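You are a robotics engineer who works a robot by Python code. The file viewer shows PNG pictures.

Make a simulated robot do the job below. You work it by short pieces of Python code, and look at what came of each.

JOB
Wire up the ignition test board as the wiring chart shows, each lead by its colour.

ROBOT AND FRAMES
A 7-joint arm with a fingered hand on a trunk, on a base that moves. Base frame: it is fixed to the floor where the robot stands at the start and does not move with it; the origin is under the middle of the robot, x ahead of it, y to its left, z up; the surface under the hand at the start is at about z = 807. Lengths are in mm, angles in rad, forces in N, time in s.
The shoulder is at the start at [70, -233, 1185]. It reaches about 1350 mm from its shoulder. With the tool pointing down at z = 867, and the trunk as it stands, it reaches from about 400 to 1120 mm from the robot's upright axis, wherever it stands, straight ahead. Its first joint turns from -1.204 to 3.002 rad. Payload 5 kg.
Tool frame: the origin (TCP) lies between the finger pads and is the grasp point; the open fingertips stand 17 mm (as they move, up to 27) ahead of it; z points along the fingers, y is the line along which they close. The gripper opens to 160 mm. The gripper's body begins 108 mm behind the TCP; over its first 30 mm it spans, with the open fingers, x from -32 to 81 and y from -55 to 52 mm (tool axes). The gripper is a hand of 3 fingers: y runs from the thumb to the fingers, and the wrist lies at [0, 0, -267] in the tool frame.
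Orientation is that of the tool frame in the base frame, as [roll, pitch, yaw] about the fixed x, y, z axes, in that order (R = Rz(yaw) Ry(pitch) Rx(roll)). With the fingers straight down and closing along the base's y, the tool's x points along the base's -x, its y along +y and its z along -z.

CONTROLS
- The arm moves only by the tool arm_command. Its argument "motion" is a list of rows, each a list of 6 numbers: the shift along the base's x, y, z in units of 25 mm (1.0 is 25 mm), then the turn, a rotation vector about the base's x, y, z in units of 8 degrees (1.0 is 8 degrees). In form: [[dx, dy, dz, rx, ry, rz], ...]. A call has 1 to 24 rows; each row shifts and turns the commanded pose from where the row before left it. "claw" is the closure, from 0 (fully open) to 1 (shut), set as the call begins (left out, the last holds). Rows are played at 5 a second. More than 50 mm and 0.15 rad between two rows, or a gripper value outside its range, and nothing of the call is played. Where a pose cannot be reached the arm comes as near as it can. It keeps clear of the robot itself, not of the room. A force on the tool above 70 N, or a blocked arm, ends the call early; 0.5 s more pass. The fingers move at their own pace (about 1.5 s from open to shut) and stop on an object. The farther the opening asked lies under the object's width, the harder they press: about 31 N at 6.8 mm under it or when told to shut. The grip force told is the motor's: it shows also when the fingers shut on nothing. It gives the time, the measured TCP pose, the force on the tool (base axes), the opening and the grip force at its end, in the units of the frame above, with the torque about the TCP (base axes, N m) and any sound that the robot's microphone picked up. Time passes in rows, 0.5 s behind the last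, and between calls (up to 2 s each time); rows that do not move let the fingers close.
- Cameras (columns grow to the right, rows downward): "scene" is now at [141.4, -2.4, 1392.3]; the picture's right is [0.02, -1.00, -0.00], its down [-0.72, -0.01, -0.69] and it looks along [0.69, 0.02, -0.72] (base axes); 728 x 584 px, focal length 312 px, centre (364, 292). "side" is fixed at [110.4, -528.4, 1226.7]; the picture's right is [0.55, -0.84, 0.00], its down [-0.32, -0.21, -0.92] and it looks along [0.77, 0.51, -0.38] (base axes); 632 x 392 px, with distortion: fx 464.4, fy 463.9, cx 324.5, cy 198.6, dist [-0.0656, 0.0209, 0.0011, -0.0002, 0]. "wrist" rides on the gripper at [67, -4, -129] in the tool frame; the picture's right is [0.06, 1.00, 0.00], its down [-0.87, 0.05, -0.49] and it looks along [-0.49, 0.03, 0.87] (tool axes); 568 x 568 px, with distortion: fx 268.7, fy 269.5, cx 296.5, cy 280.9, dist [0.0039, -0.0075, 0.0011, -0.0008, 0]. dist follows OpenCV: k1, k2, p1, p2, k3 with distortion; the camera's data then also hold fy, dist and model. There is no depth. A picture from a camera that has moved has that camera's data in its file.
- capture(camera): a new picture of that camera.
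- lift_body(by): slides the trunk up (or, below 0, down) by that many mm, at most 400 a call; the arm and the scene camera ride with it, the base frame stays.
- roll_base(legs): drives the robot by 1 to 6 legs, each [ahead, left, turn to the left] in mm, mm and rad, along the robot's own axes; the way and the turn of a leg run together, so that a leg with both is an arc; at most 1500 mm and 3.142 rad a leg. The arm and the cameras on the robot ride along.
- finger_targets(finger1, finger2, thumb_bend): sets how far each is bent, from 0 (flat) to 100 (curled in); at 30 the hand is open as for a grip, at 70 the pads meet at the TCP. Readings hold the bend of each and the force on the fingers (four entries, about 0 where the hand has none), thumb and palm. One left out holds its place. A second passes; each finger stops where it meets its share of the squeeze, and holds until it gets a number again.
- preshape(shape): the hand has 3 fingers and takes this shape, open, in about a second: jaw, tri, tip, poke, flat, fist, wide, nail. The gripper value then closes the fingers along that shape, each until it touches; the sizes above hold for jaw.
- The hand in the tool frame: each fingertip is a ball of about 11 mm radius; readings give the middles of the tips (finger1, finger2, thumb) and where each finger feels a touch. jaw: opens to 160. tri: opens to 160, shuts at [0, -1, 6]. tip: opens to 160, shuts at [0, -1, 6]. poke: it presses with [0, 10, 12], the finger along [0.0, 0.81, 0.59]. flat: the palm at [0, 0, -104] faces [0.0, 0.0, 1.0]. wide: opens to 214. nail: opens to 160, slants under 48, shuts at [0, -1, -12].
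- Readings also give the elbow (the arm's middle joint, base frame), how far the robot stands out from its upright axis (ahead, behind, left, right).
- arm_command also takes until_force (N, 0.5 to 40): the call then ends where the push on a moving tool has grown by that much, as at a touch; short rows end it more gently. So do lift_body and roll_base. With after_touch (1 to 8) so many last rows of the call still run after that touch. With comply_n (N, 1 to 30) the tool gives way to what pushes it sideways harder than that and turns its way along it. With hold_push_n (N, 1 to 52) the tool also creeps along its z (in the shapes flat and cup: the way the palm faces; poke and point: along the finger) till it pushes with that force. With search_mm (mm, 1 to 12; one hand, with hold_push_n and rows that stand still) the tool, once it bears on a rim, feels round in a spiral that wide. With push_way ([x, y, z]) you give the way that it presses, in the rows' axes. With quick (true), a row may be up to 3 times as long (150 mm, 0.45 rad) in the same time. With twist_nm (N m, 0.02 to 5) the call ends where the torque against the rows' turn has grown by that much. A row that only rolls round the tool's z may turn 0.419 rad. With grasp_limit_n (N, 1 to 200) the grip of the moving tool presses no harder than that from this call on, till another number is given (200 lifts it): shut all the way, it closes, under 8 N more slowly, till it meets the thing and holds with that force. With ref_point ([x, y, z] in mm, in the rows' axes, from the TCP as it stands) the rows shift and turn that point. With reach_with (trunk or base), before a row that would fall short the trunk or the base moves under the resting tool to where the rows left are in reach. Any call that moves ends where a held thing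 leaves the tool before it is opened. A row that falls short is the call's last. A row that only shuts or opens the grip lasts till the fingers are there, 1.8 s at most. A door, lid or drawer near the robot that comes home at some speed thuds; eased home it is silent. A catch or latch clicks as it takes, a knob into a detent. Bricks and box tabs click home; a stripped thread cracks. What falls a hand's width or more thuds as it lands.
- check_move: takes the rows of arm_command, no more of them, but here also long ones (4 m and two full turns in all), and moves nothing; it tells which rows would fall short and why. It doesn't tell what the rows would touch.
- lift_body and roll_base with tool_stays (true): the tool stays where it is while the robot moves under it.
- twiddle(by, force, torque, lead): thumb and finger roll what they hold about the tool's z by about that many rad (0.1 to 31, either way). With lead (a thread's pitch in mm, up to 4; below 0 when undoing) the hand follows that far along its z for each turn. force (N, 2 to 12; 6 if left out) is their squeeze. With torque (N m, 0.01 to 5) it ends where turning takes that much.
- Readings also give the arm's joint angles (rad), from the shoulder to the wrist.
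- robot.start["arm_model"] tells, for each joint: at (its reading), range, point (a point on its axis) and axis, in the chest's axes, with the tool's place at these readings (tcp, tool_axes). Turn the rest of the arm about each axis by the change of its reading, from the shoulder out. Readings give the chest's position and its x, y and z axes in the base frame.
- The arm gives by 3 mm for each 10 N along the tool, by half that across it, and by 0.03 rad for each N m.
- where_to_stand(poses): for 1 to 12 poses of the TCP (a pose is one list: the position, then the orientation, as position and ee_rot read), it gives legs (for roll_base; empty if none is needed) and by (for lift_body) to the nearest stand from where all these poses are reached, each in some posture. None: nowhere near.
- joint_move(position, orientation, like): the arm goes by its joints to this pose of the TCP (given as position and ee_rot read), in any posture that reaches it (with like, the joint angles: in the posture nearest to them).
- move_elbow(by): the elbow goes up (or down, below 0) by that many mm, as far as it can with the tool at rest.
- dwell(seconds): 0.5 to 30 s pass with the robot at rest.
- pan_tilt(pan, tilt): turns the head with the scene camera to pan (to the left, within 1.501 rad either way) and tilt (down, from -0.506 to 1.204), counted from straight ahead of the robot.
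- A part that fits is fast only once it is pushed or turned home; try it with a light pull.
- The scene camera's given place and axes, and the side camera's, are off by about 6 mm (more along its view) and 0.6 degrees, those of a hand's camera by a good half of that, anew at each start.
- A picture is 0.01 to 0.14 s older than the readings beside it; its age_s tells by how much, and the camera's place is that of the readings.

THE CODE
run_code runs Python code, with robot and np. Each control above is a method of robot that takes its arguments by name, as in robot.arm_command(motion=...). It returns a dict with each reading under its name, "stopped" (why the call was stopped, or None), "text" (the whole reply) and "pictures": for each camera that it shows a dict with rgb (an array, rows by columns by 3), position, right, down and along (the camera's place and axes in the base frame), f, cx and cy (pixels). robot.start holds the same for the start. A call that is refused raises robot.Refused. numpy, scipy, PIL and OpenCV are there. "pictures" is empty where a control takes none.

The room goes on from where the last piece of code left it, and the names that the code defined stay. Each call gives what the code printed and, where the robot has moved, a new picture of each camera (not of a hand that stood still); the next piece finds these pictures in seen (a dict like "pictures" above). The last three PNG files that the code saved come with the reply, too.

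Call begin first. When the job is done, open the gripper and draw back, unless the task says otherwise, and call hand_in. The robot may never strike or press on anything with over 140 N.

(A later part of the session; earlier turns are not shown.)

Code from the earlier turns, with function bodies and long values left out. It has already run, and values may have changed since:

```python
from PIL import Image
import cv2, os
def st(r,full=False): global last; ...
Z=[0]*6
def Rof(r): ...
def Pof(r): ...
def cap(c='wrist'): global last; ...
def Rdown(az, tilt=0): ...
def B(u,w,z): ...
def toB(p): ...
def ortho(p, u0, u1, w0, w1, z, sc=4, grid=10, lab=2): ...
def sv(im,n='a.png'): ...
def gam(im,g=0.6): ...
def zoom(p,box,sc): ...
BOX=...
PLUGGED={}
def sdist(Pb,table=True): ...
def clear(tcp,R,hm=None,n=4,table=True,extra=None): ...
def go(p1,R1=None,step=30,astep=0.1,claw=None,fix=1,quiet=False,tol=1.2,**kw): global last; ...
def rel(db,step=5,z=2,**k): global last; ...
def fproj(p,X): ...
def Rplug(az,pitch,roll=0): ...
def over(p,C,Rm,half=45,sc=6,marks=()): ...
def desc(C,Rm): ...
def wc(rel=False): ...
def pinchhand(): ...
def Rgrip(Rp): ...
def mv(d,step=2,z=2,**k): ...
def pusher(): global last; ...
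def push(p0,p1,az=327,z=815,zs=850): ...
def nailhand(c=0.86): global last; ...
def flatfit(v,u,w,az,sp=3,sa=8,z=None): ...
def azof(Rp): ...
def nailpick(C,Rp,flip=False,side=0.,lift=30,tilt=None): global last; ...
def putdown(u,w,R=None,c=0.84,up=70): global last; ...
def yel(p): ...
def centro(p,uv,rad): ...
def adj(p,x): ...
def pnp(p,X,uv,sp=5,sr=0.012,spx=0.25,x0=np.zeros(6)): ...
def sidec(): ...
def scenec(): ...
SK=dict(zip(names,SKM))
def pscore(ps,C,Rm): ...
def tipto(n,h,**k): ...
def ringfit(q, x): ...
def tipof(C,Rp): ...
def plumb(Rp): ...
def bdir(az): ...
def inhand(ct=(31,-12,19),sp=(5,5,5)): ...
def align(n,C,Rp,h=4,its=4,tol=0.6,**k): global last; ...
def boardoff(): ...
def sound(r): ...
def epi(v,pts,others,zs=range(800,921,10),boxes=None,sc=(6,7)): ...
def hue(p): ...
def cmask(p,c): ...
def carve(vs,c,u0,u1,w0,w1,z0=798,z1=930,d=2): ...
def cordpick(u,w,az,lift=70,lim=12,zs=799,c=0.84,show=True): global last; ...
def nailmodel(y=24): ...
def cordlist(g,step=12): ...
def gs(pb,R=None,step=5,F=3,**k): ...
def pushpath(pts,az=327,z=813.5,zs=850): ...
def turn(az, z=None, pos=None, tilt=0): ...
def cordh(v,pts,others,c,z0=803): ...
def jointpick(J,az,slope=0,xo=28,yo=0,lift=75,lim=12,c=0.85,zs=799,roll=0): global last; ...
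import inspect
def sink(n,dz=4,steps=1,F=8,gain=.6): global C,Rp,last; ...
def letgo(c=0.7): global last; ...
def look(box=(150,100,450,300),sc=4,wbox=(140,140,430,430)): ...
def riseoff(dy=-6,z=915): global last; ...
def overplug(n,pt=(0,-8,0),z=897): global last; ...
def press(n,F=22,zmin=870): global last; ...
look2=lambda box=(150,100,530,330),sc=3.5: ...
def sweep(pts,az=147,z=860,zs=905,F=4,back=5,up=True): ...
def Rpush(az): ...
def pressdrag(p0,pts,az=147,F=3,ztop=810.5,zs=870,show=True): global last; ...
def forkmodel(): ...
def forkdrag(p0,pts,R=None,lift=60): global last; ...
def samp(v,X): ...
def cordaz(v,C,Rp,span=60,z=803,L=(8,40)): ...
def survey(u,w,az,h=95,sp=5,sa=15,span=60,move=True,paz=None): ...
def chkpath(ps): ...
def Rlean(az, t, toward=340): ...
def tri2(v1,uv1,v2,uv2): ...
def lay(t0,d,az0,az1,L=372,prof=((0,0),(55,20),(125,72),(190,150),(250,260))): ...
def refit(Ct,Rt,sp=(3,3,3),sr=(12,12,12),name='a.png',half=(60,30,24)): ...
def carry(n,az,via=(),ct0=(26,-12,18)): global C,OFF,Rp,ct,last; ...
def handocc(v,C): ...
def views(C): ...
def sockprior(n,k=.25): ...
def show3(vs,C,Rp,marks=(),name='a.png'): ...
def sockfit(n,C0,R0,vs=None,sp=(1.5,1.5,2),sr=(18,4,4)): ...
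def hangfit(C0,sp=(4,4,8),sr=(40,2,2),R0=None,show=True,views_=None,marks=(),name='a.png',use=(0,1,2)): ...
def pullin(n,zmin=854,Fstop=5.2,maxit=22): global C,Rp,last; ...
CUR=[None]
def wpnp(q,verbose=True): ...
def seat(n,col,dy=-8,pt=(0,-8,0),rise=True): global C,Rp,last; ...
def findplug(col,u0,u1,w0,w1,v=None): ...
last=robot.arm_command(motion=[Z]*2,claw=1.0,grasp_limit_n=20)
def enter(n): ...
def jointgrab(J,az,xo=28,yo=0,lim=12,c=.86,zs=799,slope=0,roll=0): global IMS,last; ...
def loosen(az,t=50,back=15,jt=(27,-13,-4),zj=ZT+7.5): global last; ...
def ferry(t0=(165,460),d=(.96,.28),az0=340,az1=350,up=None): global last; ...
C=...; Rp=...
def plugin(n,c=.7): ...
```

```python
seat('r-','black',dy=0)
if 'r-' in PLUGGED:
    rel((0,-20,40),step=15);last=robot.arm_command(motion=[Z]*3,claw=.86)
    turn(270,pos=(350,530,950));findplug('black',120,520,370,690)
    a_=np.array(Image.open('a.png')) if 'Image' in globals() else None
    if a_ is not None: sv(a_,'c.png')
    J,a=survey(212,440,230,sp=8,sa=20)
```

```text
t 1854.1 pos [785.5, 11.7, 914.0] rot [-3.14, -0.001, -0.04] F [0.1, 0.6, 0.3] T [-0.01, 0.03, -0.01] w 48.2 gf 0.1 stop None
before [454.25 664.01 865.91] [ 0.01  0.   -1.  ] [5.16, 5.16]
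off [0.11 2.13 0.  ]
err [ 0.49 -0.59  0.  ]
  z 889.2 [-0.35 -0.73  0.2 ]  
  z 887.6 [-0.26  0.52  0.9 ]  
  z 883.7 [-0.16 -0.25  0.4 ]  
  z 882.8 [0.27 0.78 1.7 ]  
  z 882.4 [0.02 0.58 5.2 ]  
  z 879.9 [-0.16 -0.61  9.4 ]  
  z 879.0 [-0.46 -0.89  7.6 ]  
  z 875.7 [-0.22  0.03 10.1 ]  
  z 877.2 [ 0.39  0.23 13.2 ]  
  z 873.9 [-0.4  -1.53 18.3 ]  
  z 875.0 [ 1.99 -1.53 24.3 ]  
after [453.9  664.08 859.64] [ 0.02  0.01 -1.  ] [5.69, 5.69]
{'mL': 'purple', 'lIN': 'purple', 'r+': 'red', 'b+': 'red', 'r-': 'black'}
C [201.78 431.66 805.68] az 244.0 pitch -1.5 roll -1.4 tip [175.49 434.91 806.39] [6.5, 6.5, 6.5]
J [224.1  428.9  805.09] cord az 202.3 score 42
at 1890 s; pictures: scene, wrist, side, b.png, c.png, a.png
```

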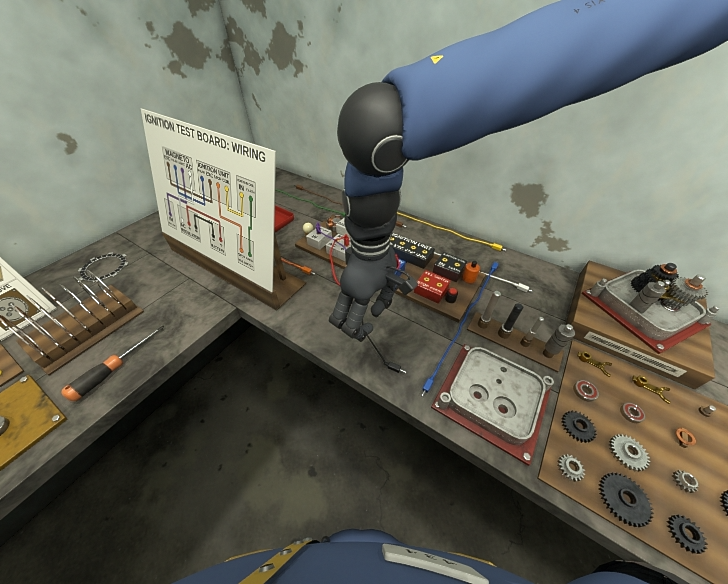

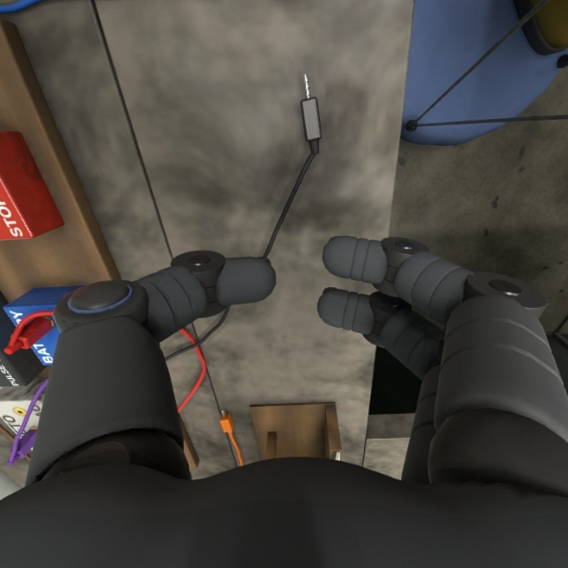

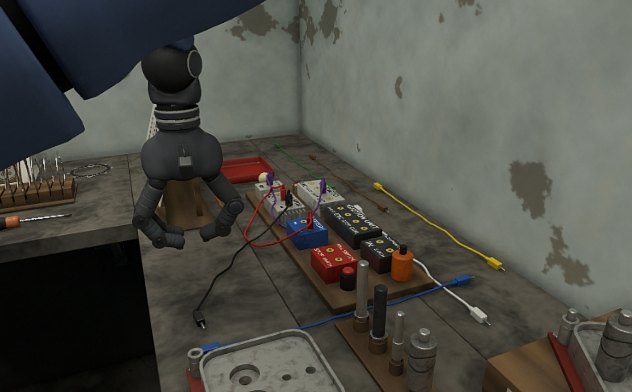

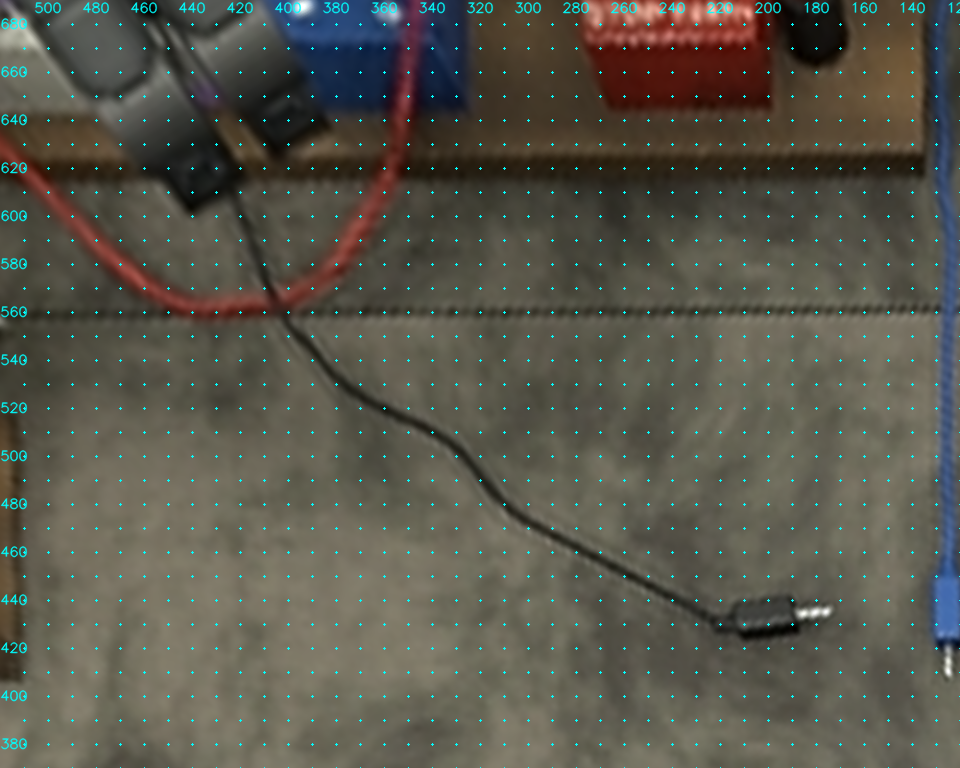

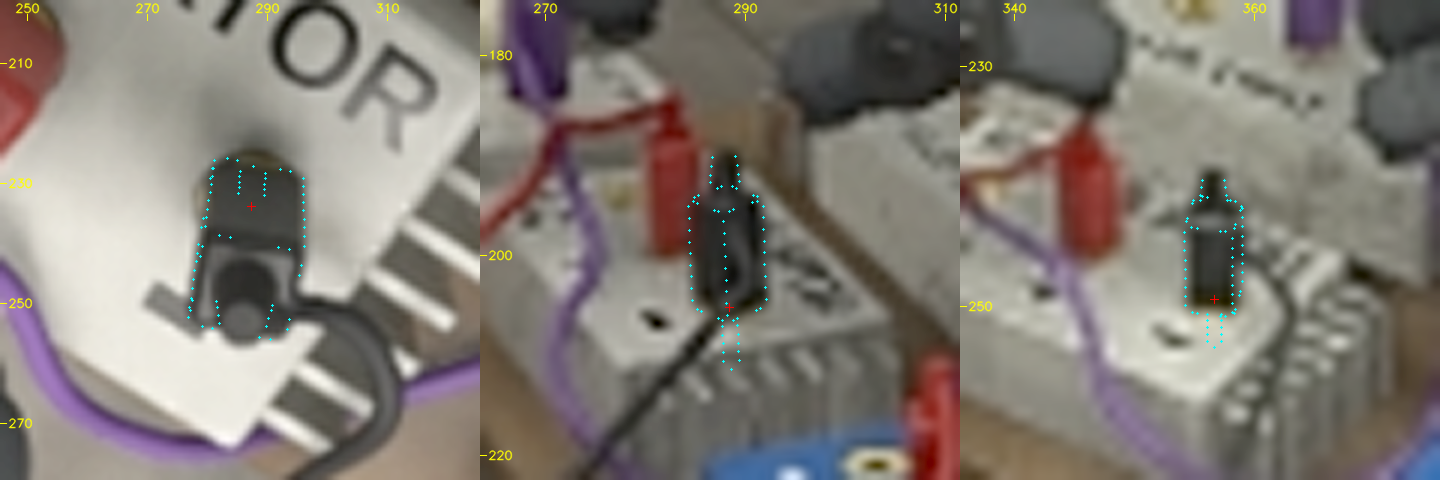

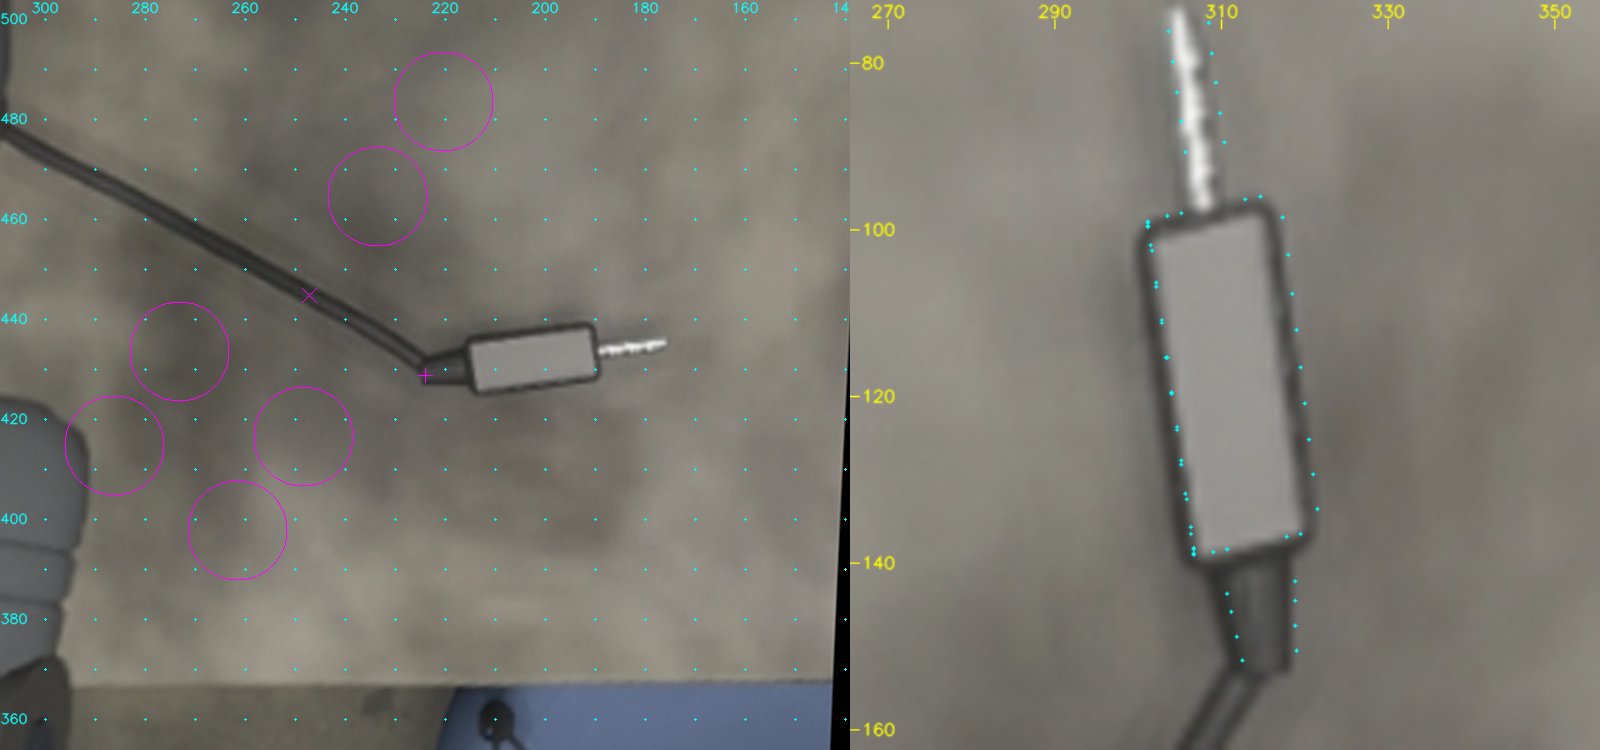

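```python
def lift1(dz=60):
    global last
    rel((0,0,8),step=4);rel((0,0,dz-8),step=5,until_force=3);last=robot.arm_command(motion=[Z]*4,claw=1.0,grasp_limit_n=20);st(last)
    IMS.append(gam(zoom(cap(),(222,150,372,320),3),.7));sv(np.hstack(IMS[-3:]),'b.png')
z=jointgrab((223.5,430),205.5)
lift1()
CUR[0]='b-'
if z<800.5 and carry('b-',275,via=[((270,490,915),225),((330,560,945),262)],ct0=(24,-15,16)):
    C,Rp=align('b-',C,Rp,h=5)
```

```text
[(91.5, 'gearcase', 'th1'), (109.8, 'base', 'th1'), (122.2, 'kill', 'th1')]
t 1900.7 pos [506.7, -33.9, 798.0] rot [-3.138, 0.005, -2.69] F [-0.4, 0.7, 2.0] T [0.0, 0.03, -0.05] w 22.2 gf 0.1 stop stopped in row 18: the force on the tool changed by as much as was asked; the commanded pose now lies on the row's line, as far along as the tool got
[0.7, 0.1, 0.1, 0.0, 2.3, 0.0] [[15.2, 5.3, -12.0], [-15.1, 4.1, -12.4], [-0.1, -10.1, -13.1]]
t 1907.5 pos [507.1, -34.7, 858.3] rot [-3.14, 0.005, -2.69] F [-0.4, -1.5, -0.3] T [0.0, -0.02, -0.02] w 0.0 gf 20.2 stop None
C [221.12 444.04 840.75] axis [ 0.07  0.03 -1.  ] [4.14, 4.14] tool [ 22.5 -13.4  17.5]
in tool [ 22.52 -13.42  17.46]
[(9.2, 'batt', 'f1_0'), (9.6, 'plug_b+', 'f1_0'), (21.0, 'reg', 'th0')] [(15.4, 'batt', 'th0'), (17.3, 'reg', 'th0')]
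C [369.25 666.1  894.43] axis [ 0.01  0.01 -1.  ] [3.44, 3.44] tool [ 26.4 -11.3  14.7]
in tool [ 26.42 -11.3   14.72]
C [371.55 665.21 877.62] axis [-0.01 -0.01 -1.  ] [3.35, 3.35] tool [ 26.  -13.1  13.2]
  err [0.38 0.47 4.05]
at 1935 s; pictures: scene, wrist, side, b.png, a.png
```

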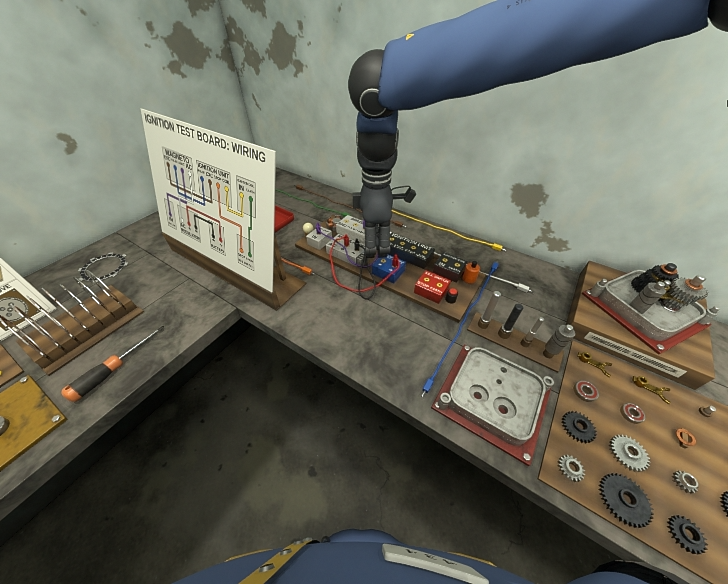

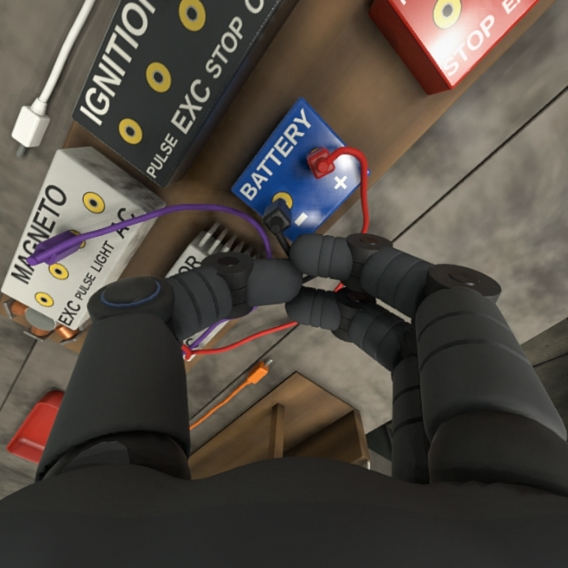

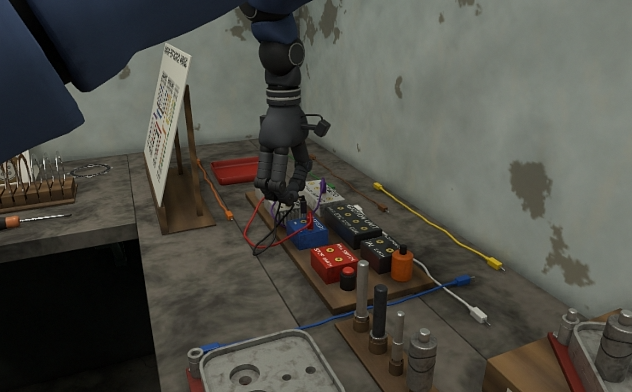

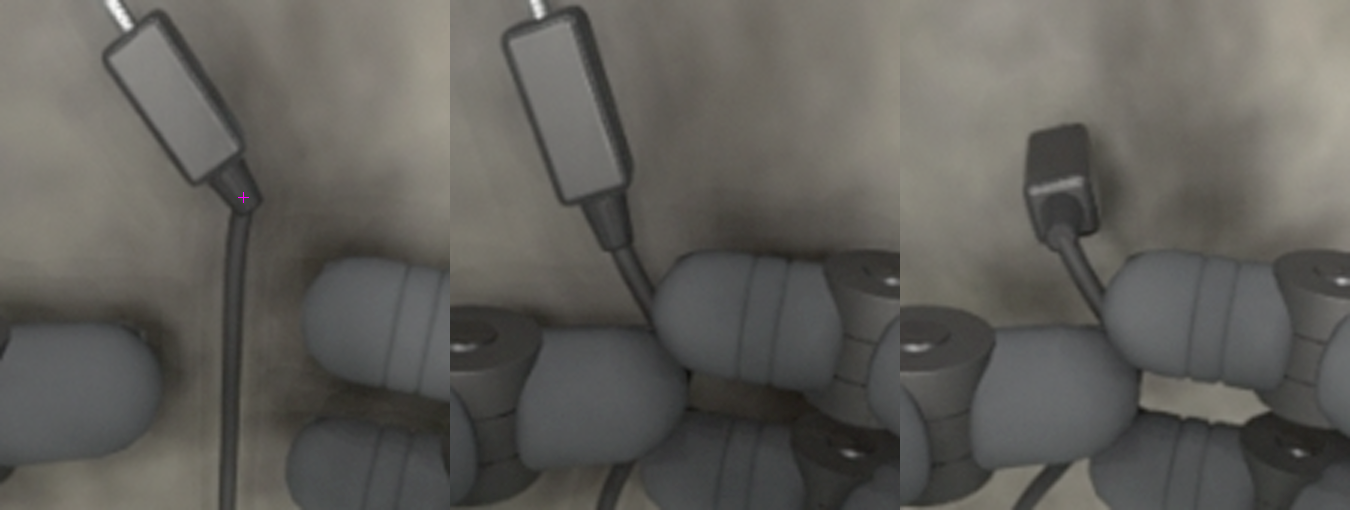

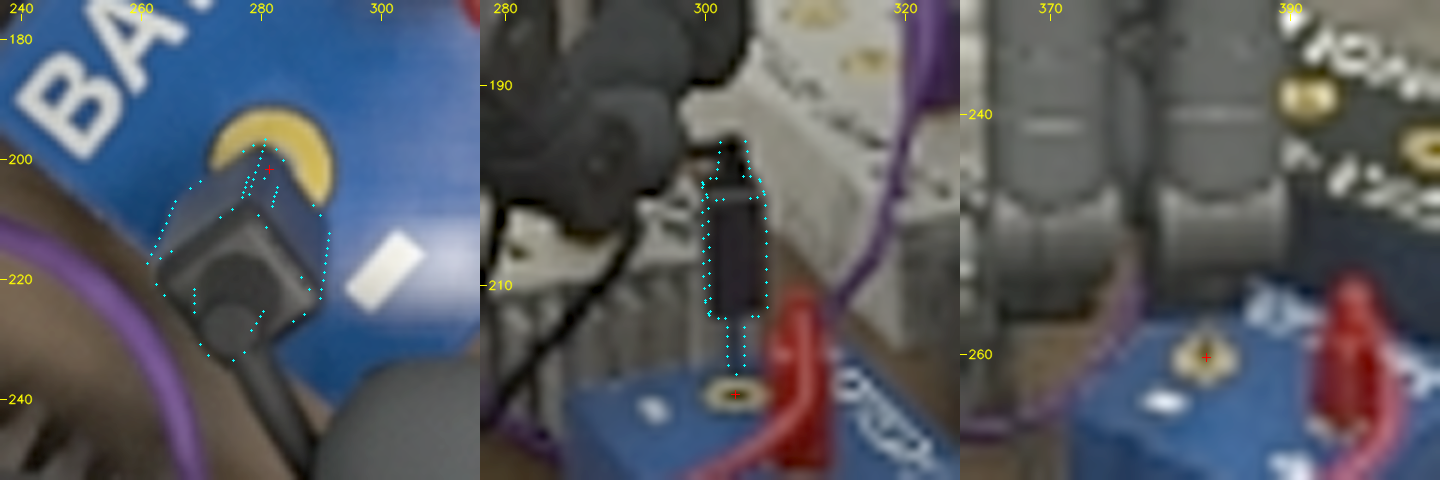

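```python
print(plugin('b-'))
```

```text
TCP [384.18 637.69 887.9 ] F [-0.22 -0.34  0.1 ] None
C [369.31 663.99 872.09] axis [-0.11  0.02 -0.99] [3.63, 3.63] tool [ 27.9 -11.3  16. ]
   top err [ 0.52 -1.16] tip err [-4.66 -0.26 -1.32]
TCP [384.61 639.44 883.3 ] F [ 0.44  0.31 -0.7 ] None
C [369.63 665.32 871.79] axis [-0.13 -0.01 -0.99] [3.19, 3.19] tool [ 27.8 -10.9  11.7]
   top err [1.45 0.78] tip err [-5.05  0.34 -1.54]
TCP [384.06 635.85 879.9 ] F [-0.05 -0.08  1.2 ] None
C [370.77 664.45 871.81] axis [ 0.01  0.02 -1.  ] [3.03, 3.03] tool [ 28.1 -14.1   8.3]
   top err [-0.61 -0.78] tip err [-0.15  0.29 -1.75]
entered True
z 877.3 F [ 0.1 -0.1  0.6] top [-0.  -1.2] tip [-0.   0.3 -1.7] 2.95 
z 873.2 F [-0.2 -0.   1. ] top [ 1.6 -1.7] tip [ 0.   0.1 -3. ] 2.69 
z 867.9 F [-0.2 -0.3  1.7] top [ 0.7 -3.8] tip [-0.   0.5 -3.4] 2.6 
z 867.4 F [ 0.1 -0.1  3. ] top [ 0.6 -0.5] tip [-0.1  0.1 -4. ] 2.4 
z 865.2 F [ 0.1 -0.3  4. ] top [-0.7  0.4] tip [-0.1  0.1 -3.8] 2.25 
z 864.2 F [ 0.1 -0.3  3.9] top [1.6 1. ] tip [-0.6 -0.6 -8.7] 2.16 
z 862.4 F [ 0.3 -0.8  5.9] top [-1.4  1.1] tip [ 0.3 -0.2 -8.4] 2.18 
t 1949.4 pos [746.4, -35.1, 865.7] rot [-3.139, -0.007, -1.477] F [-0.4, 0.4, -0.3] T [-0.04, 0.0, 0.0] w 0.0 gf 9.0 stop None
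t 1951.4 pos [746.5, -35.1, 865.6] rot [-3.139, -0.007, -1.477] F [1.0, -0.6, 1.0] T [0.03, 0.02, 0.0] w 48.6 gf 0.1 stop None
[[15.4, 33.4, -11.0], [-14.7, 34.9, -11.6], [0.0, -36.1, -13.9]] [0.1, 0.0, 0.1, 0.0, 0.0, 0.0]
True
at 1951 s; pictures: scene, wrist, side, a.png, b.png
```

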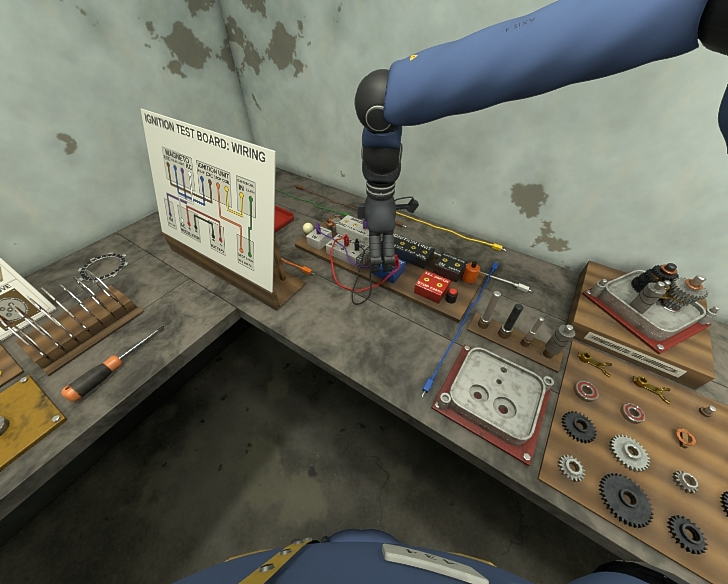

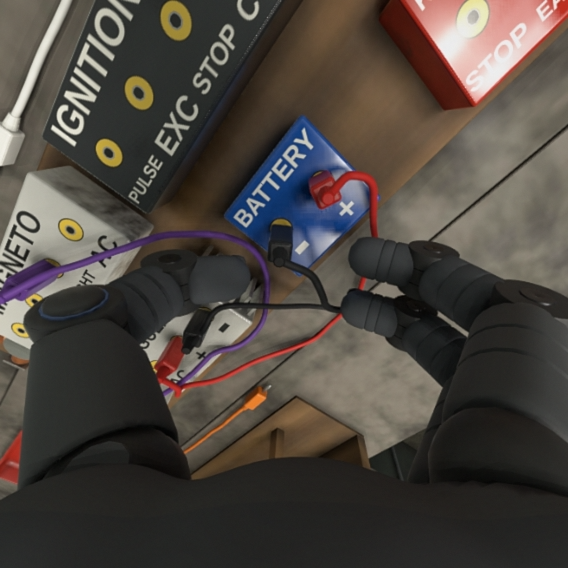

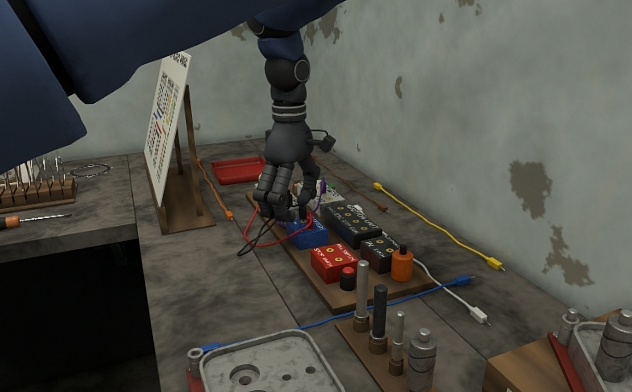

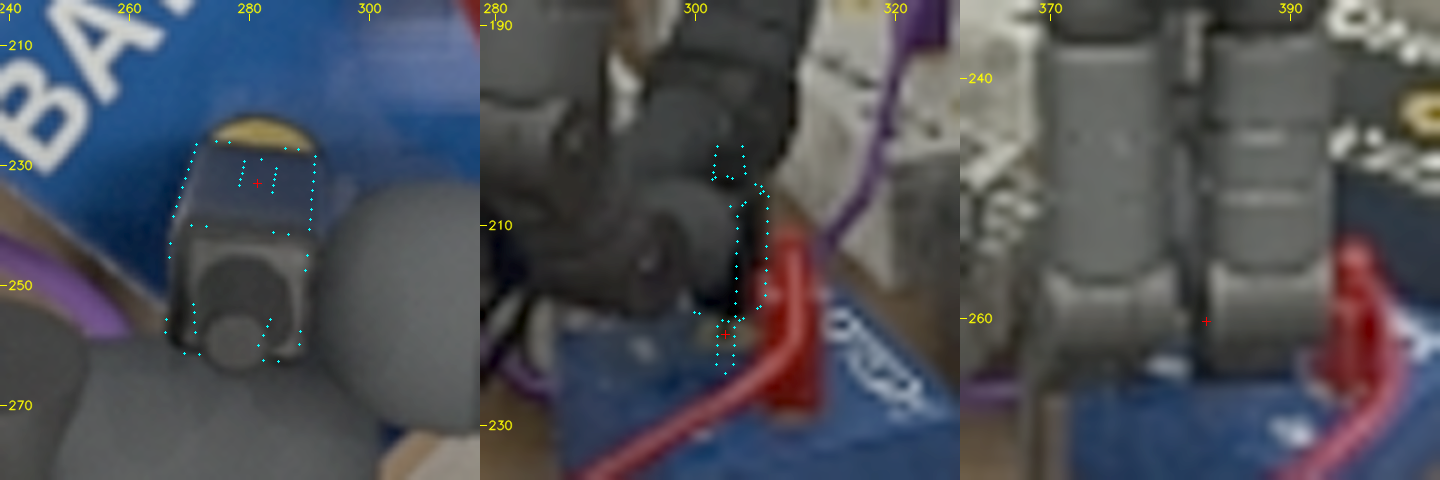

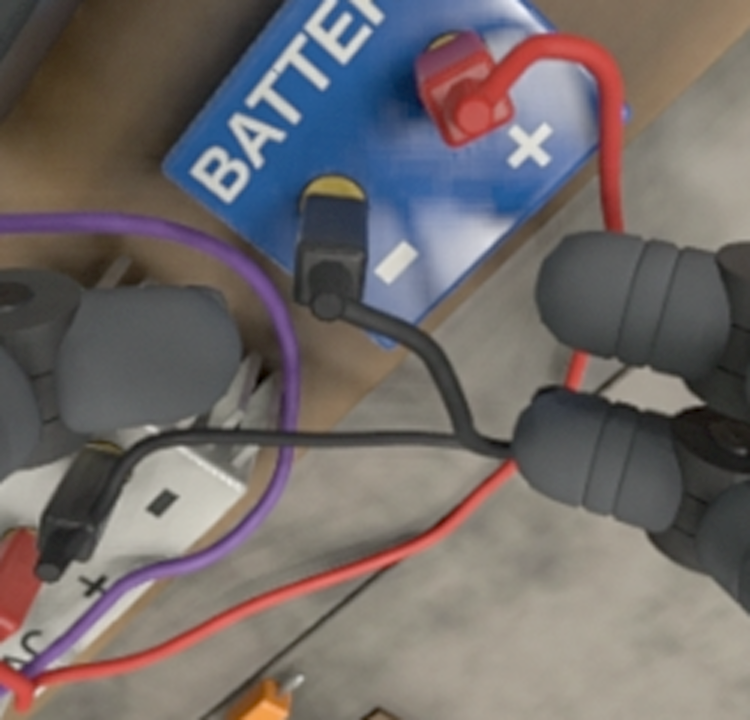

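```python
def azn():
    x=Rof(last)[:,0];a0=np.degrees(np.arctan2(x[1],x[0]));q7=last['joint angles'][6]
    return a0+360*np.round(((240-np.degrees(q7-.4))-a0)/360)
def seat(n,col,dy=0,pt=(0,-8,0),rise=True,az=None):
    global last,C,Rp
    CUR[0]=n
    if rise:
        riseoff(dy)
        if last['stopped']: return
    C,Rp,vs,scs=sockfit(n,C,Rp,sr=(30,4,4));top=C-Rp[:,0]*22.5;print('before',toB(C),toB(Rp[:,0]),scs)
    if np.linalg.norm((top-SK[n])[:2])>5 or C[2]>871: show3(vs,C,Rp,[SK[n]],'c.png');print('CHECK');return
    a0=azn();pt=np.array(pt,float)
    if az is None:
        nm,A=nailmodel(7);k=np.array([x[:2] in('th','f1','f2') for x in nm]);A=A[k];best=[]
        for a in np.arange(a0-60,a0+61,5):
            if not 90<a<395: continue
            R=Rdown(a);p=SK[n]-R@pt;p[2]=874;X=p+A[:,:3]@R.T;d=9
            for m in PLUGGED:
                if m!=n:
                    q=X-SK[m];d=min(d,(np.hypot(np.hypot(q[:,0],q[:,1]),np.maximum(q[:,2]-35,0))-A[:,3]-3.5).min())
            best.append((min(d,6)-abs(a-a0)*.01,a,d))
        az=max(best)[1];print('press az',az,max(best)[2])
    if abs(az-a0)>3: go(Pof(last),Rdown(az),quiet=True,fix=0,until_force=3)
    q=wc(True);off=q['position']-wpnp(q,False)['position'];off[2]=0;print('off',off)
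    if np.linalg.norm(off)>2.5: off*=2.5/np.linalg.norm(off)
    last=robot.arm_command(motion=[Z]*6,claw=1.0,grasp_limit_n=20)
    R=Rdown(az)
    p=SK[n]-R@pt+off;p[2]=Pof(last)[2];go(p,R,step=8,quiet=True,fix=0,until_force=3)
    p[2]=895;go(p,R,step=4,quiet=True,tol=.7,fix=2,until_force=3);print('err',toB(Pof(last)-p))
    press(n,F=20)
    rel((0,0,35),step=5);last=robot.arm_command(motion=[Z]*5,claw=.7,grasp_limit_n=200)
    C,Rp,vs,scs=sockfit(n,SK[n]+[0,0,13],plumb(Rp),sp=(1,1,4),sr=(40,2,2));print('after',toB(C),toB(Rp[:,0]),scs);show3(vs,C,Rp,[SK[n]],'c.png')
    if C[2]<861.7: PLUGGED[n]=col
    print(PLUGGED)
seat('b-','black')
if 'b-' in PLUGGED:
    rel((0,0,60),step=15);last=robot.arm_command(motion=[Z]*3,claw=0.)
    turn(237,pos=(330,680,1040));q=wpnp(wc());sv(ortho(q,40,620,420,960,803,2),'a.png')
```

```text
t 1954.8 pos [746.8, -34.3, 915.7] rot [-3.139, -0.007, -1.477] F [1.0, 0.1, -0.6] T [0.01, -0.01, 0.0] w 48.6 gf 0.1 stop None
before [370.74 664.24 866.4 ] [ 0.03  0.02 -1.  ] [4.29, 4.29]
press az 250.3741336591774 6.104161282330075
off [0.46 0.89 0.  ]
err [-0.31  0.3   1.6 ]
  z 887.9 [0.19 0.11 0.2 ]  
  z 885.5 [ 0.31 -0.44  0.3 ]  
  z 883.6 [-0.78 -0.09  3.3 ]  
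  z 882.9 [-0.16 -0.25  6.6 ]  
  z 881.3 [-0.18  0.83  9.2 ]  
  z 879.1 [ 0.52  0.62 10.  ]  
  z 877.6 [0.86 0.04 7.1 ]  
  z 876.5 [-0.31  0.08 10.7 ]  
  z 876.0 [-0.91  1.54 15.7 ]  
  z 875.4 [-1.77  2.23 21.3 ]  
after [371.39 664.51 857.4 ] [-0.04  0.02 -1.  ] [2.79, 2.79]
{'mL': 'purple', 'lIN': 'purple', 'r+': 'red', 'b+': 'red', 'r-': 'black', 'b-': 'black'}
pnp 12 [-0.23  0.55 -0.42] rms 0.10 r 6.73
at 1986 s; pictures: scene, wrist, side, c.png, a.png
```

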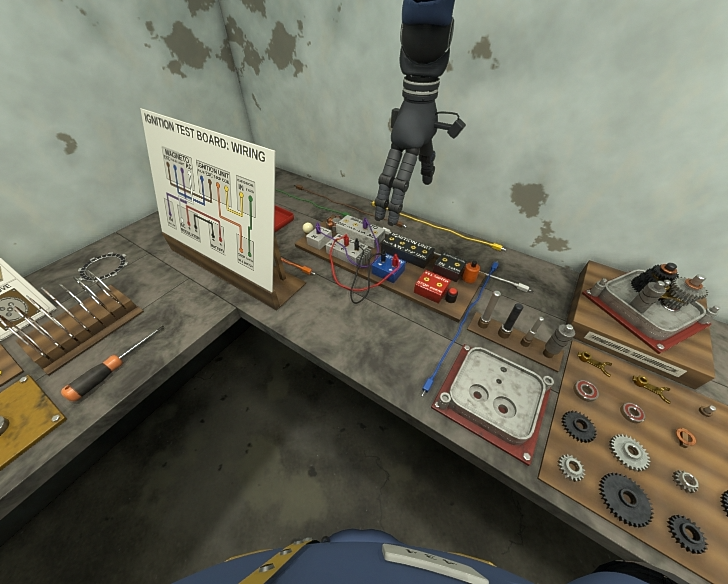

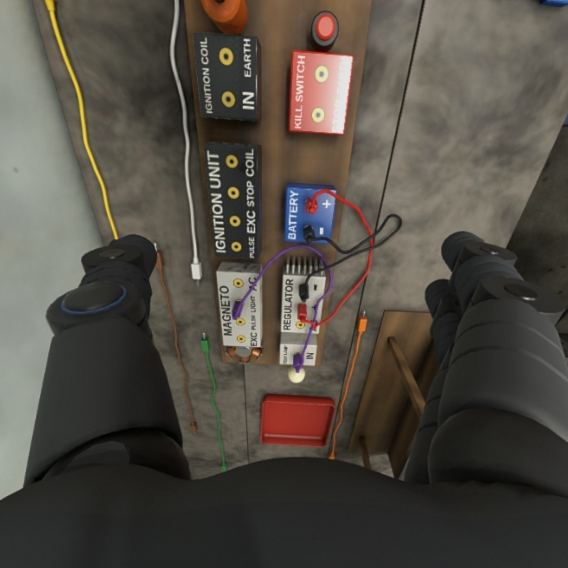

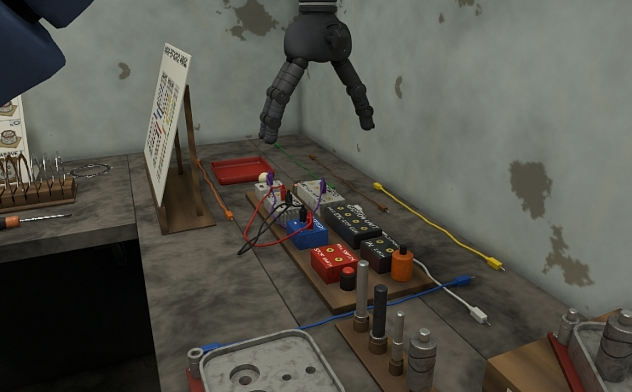

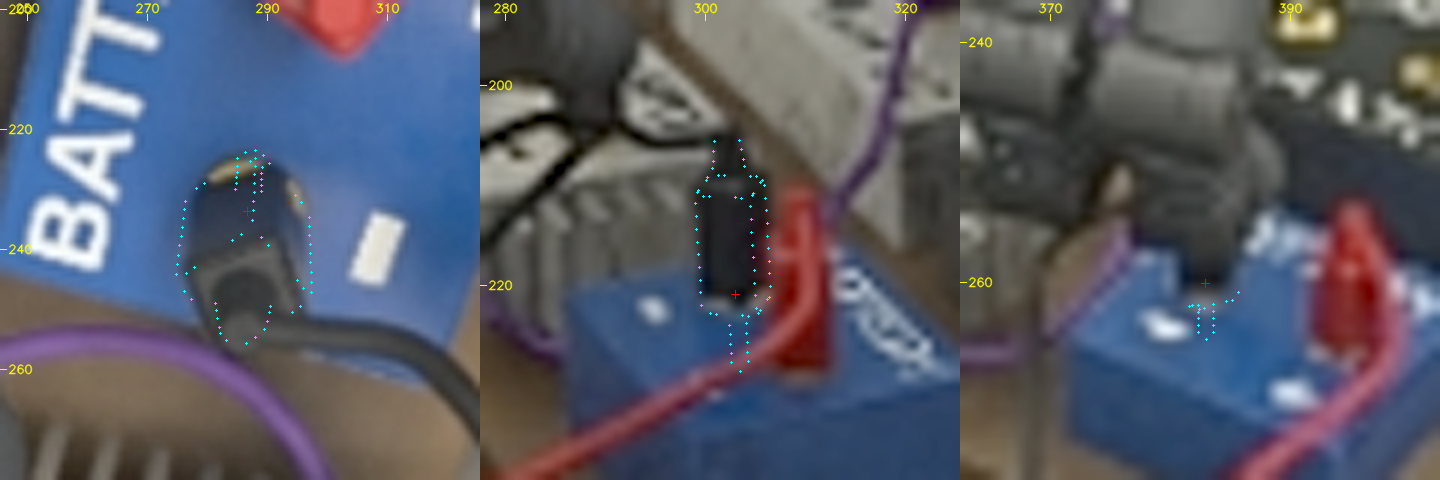

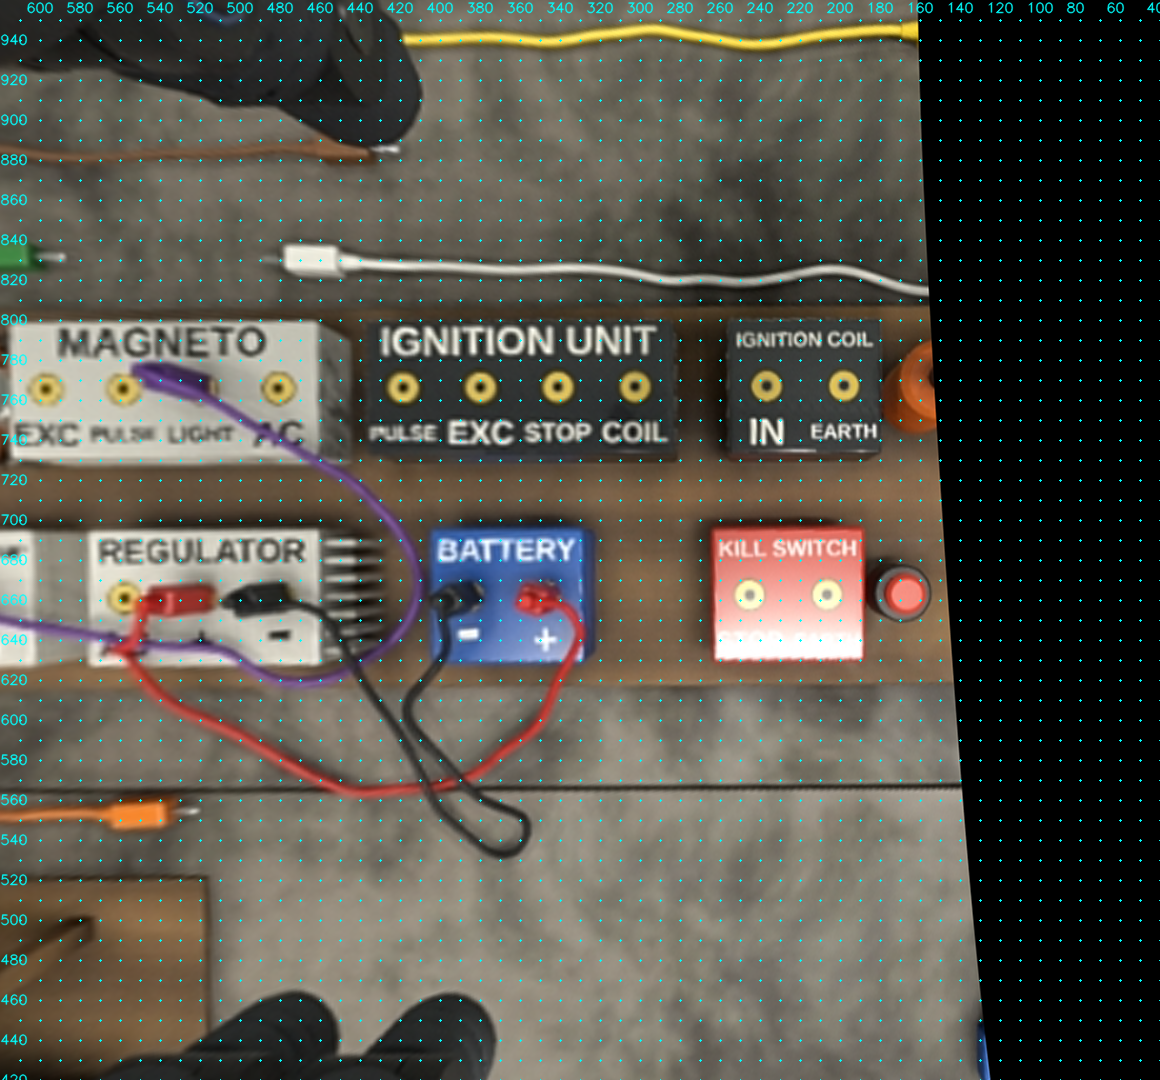

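```python
last=robot.arm_command(motion=[Z]*3,claw=0.5)
turn(330,pos=(470,640,980))
v=wpnp(wc());sd=sidec()
sv(ortho(v,440,720,420,660,803,4),'a.png');sv(zoom(sd,(130,30,260,250),4.5),'b.png')
C,Rp=flatfit(v,542,554,237,sp=3,sa=5)
im=v['rgb'].copy()
for a,b in (((528,415,840),(528,514,1149)),((528,514,1149),(700,514,1149)),((580,496,815),(580,496,1100))):
    P=np.linspace(B(*a),B(*b),30)
    for (u_,v_),x in zip(fproj(v,P),P):
        if (x-v['position'])@v['along']>30: cv2.circle(im,(int(u_),int(v_)),1,(0,255,255),-1)
s2=zoom(sd,(130,30,260,250),4.5)
for a,b in (((528,415,840),(528,514,1149)),((528,514,1149),(700,514,1149)),((580,496,815),(580,496,1100))):
    for u_,v_ in fproj(sd,np.linspace(B(*a),B(*b),30)): cv2.circle(s2,(int((u_+.5-130)*4.5),int((v_+.5-30)*4.5)),2,(0,255,255),-1)
sv(s2,'b.png');sv(im,'c.png')
```

```text
pnp 10 [-1.44  0.09 -0.08] rms 0.11 r 6.49
C [544.85 555.25 805.65] az 237.6 pitch 0.8 roll -0.3 tip [518.35 555.55 805.26] [5.3, 5.3, 5.3]
at 1994 s; pictures: scene, wrist, side, a.png, b.png, c.png
```

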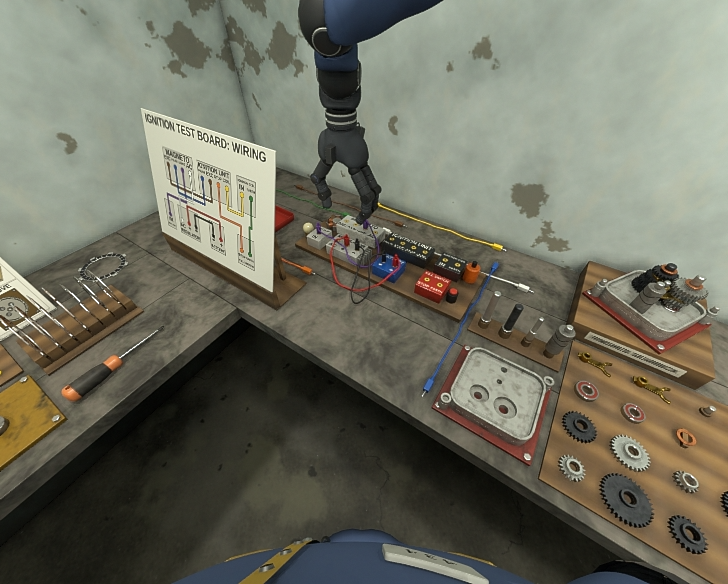

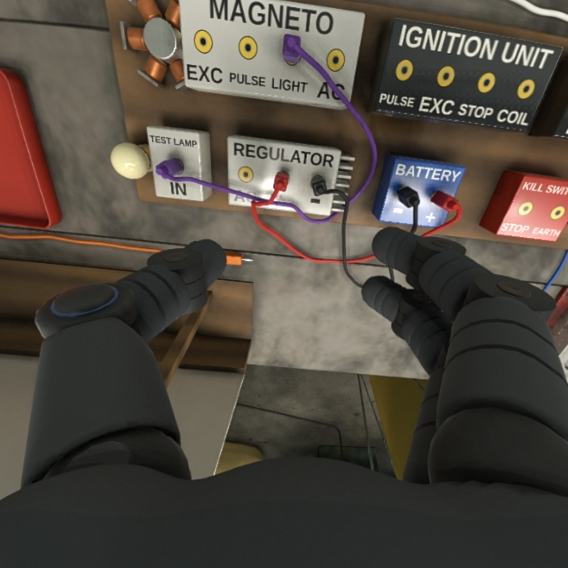

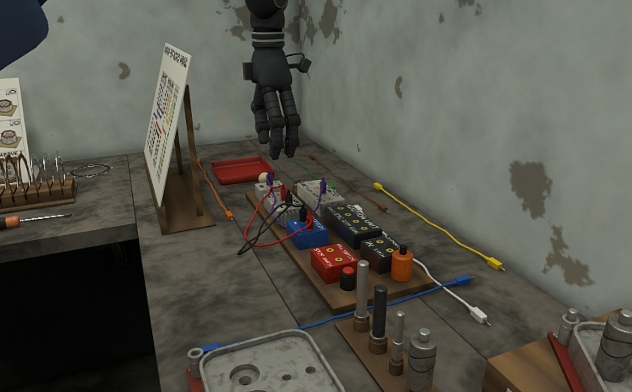

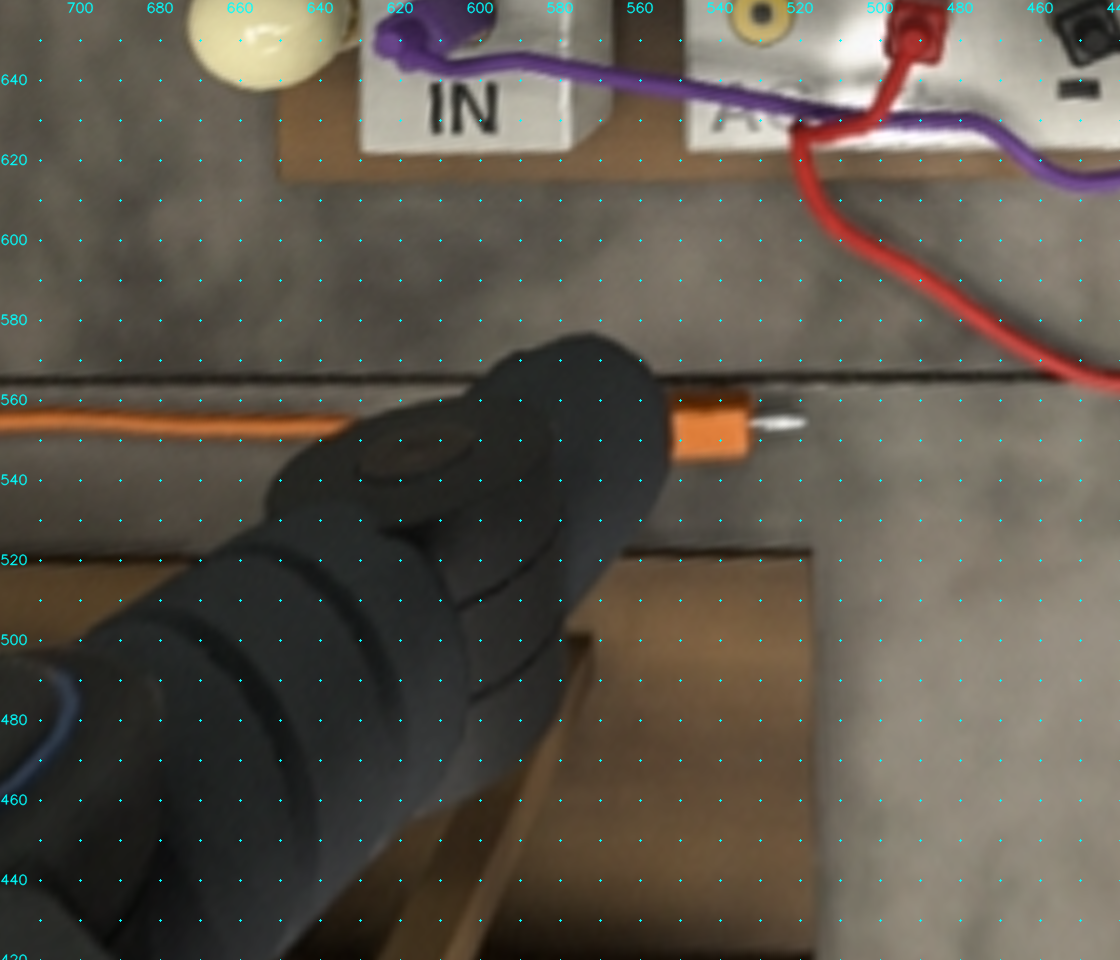

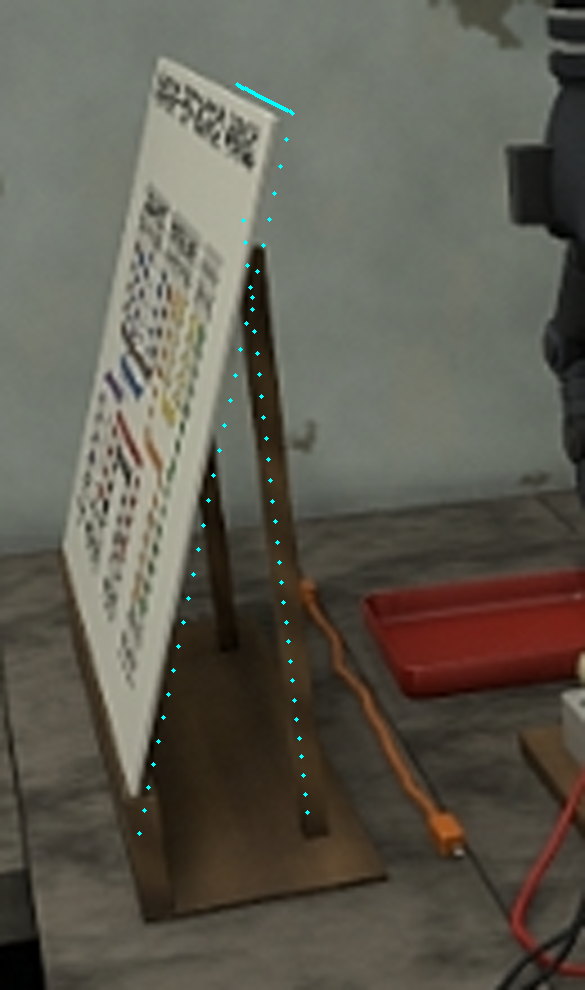

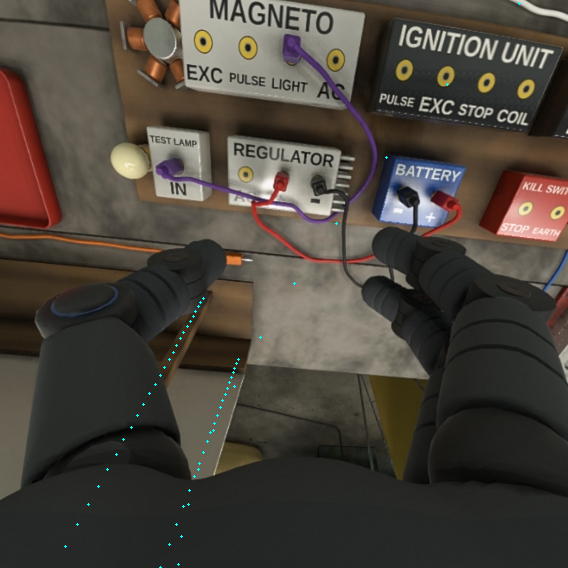

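```python
src=inspect.getsource(sdist).replace('528-Pb','515-Pb').replace('-415)','-410)');exec(src)
BOX['strut']=(568,586,488,505,700,1090);BOX['stand']=(515,1010,398,524,700,812)
last=robot.arm_command(motion=[Z]*3,claw=0.85)
go(B(300,720,990),Rdown(327),quiet=True,fix=0)
go(B(110,790,930),Rdown(327),quiet=True)
v=wc(True);C,Rp=flatfit(v,127,853,327,sp=3,sa=5);sv(ortho(v,-40,240,660,960,803,3.4),'b.png')
print(clear(C-[0,0,6],Rdown(327),nailmodel(24),table=False),clear(B(55,735,800),Rdown(327),nailmodel(24),table=False))
```

```text
C [127.48 851.89 806.19] az 327.8 pitch -0.5 roll -3.7 tip [127.88 878.39 806.4 ] [5.52, 5.52, 5.52]
[(17.1, 'wall', 'cam0'), (36.2, 'base', 'th1'), (50.2, 'coilb', 'th1'), (65.0, 'coil', 'th2')] [(17.9, 'base', 'th1'), (20.0, 'coil', 'th1'), (31.0, 'coiltip', 'th1'), (36.0, 'shbase', 'f2_1')]
at 2002 s; pictures: scene, wrist, side, b.png
```

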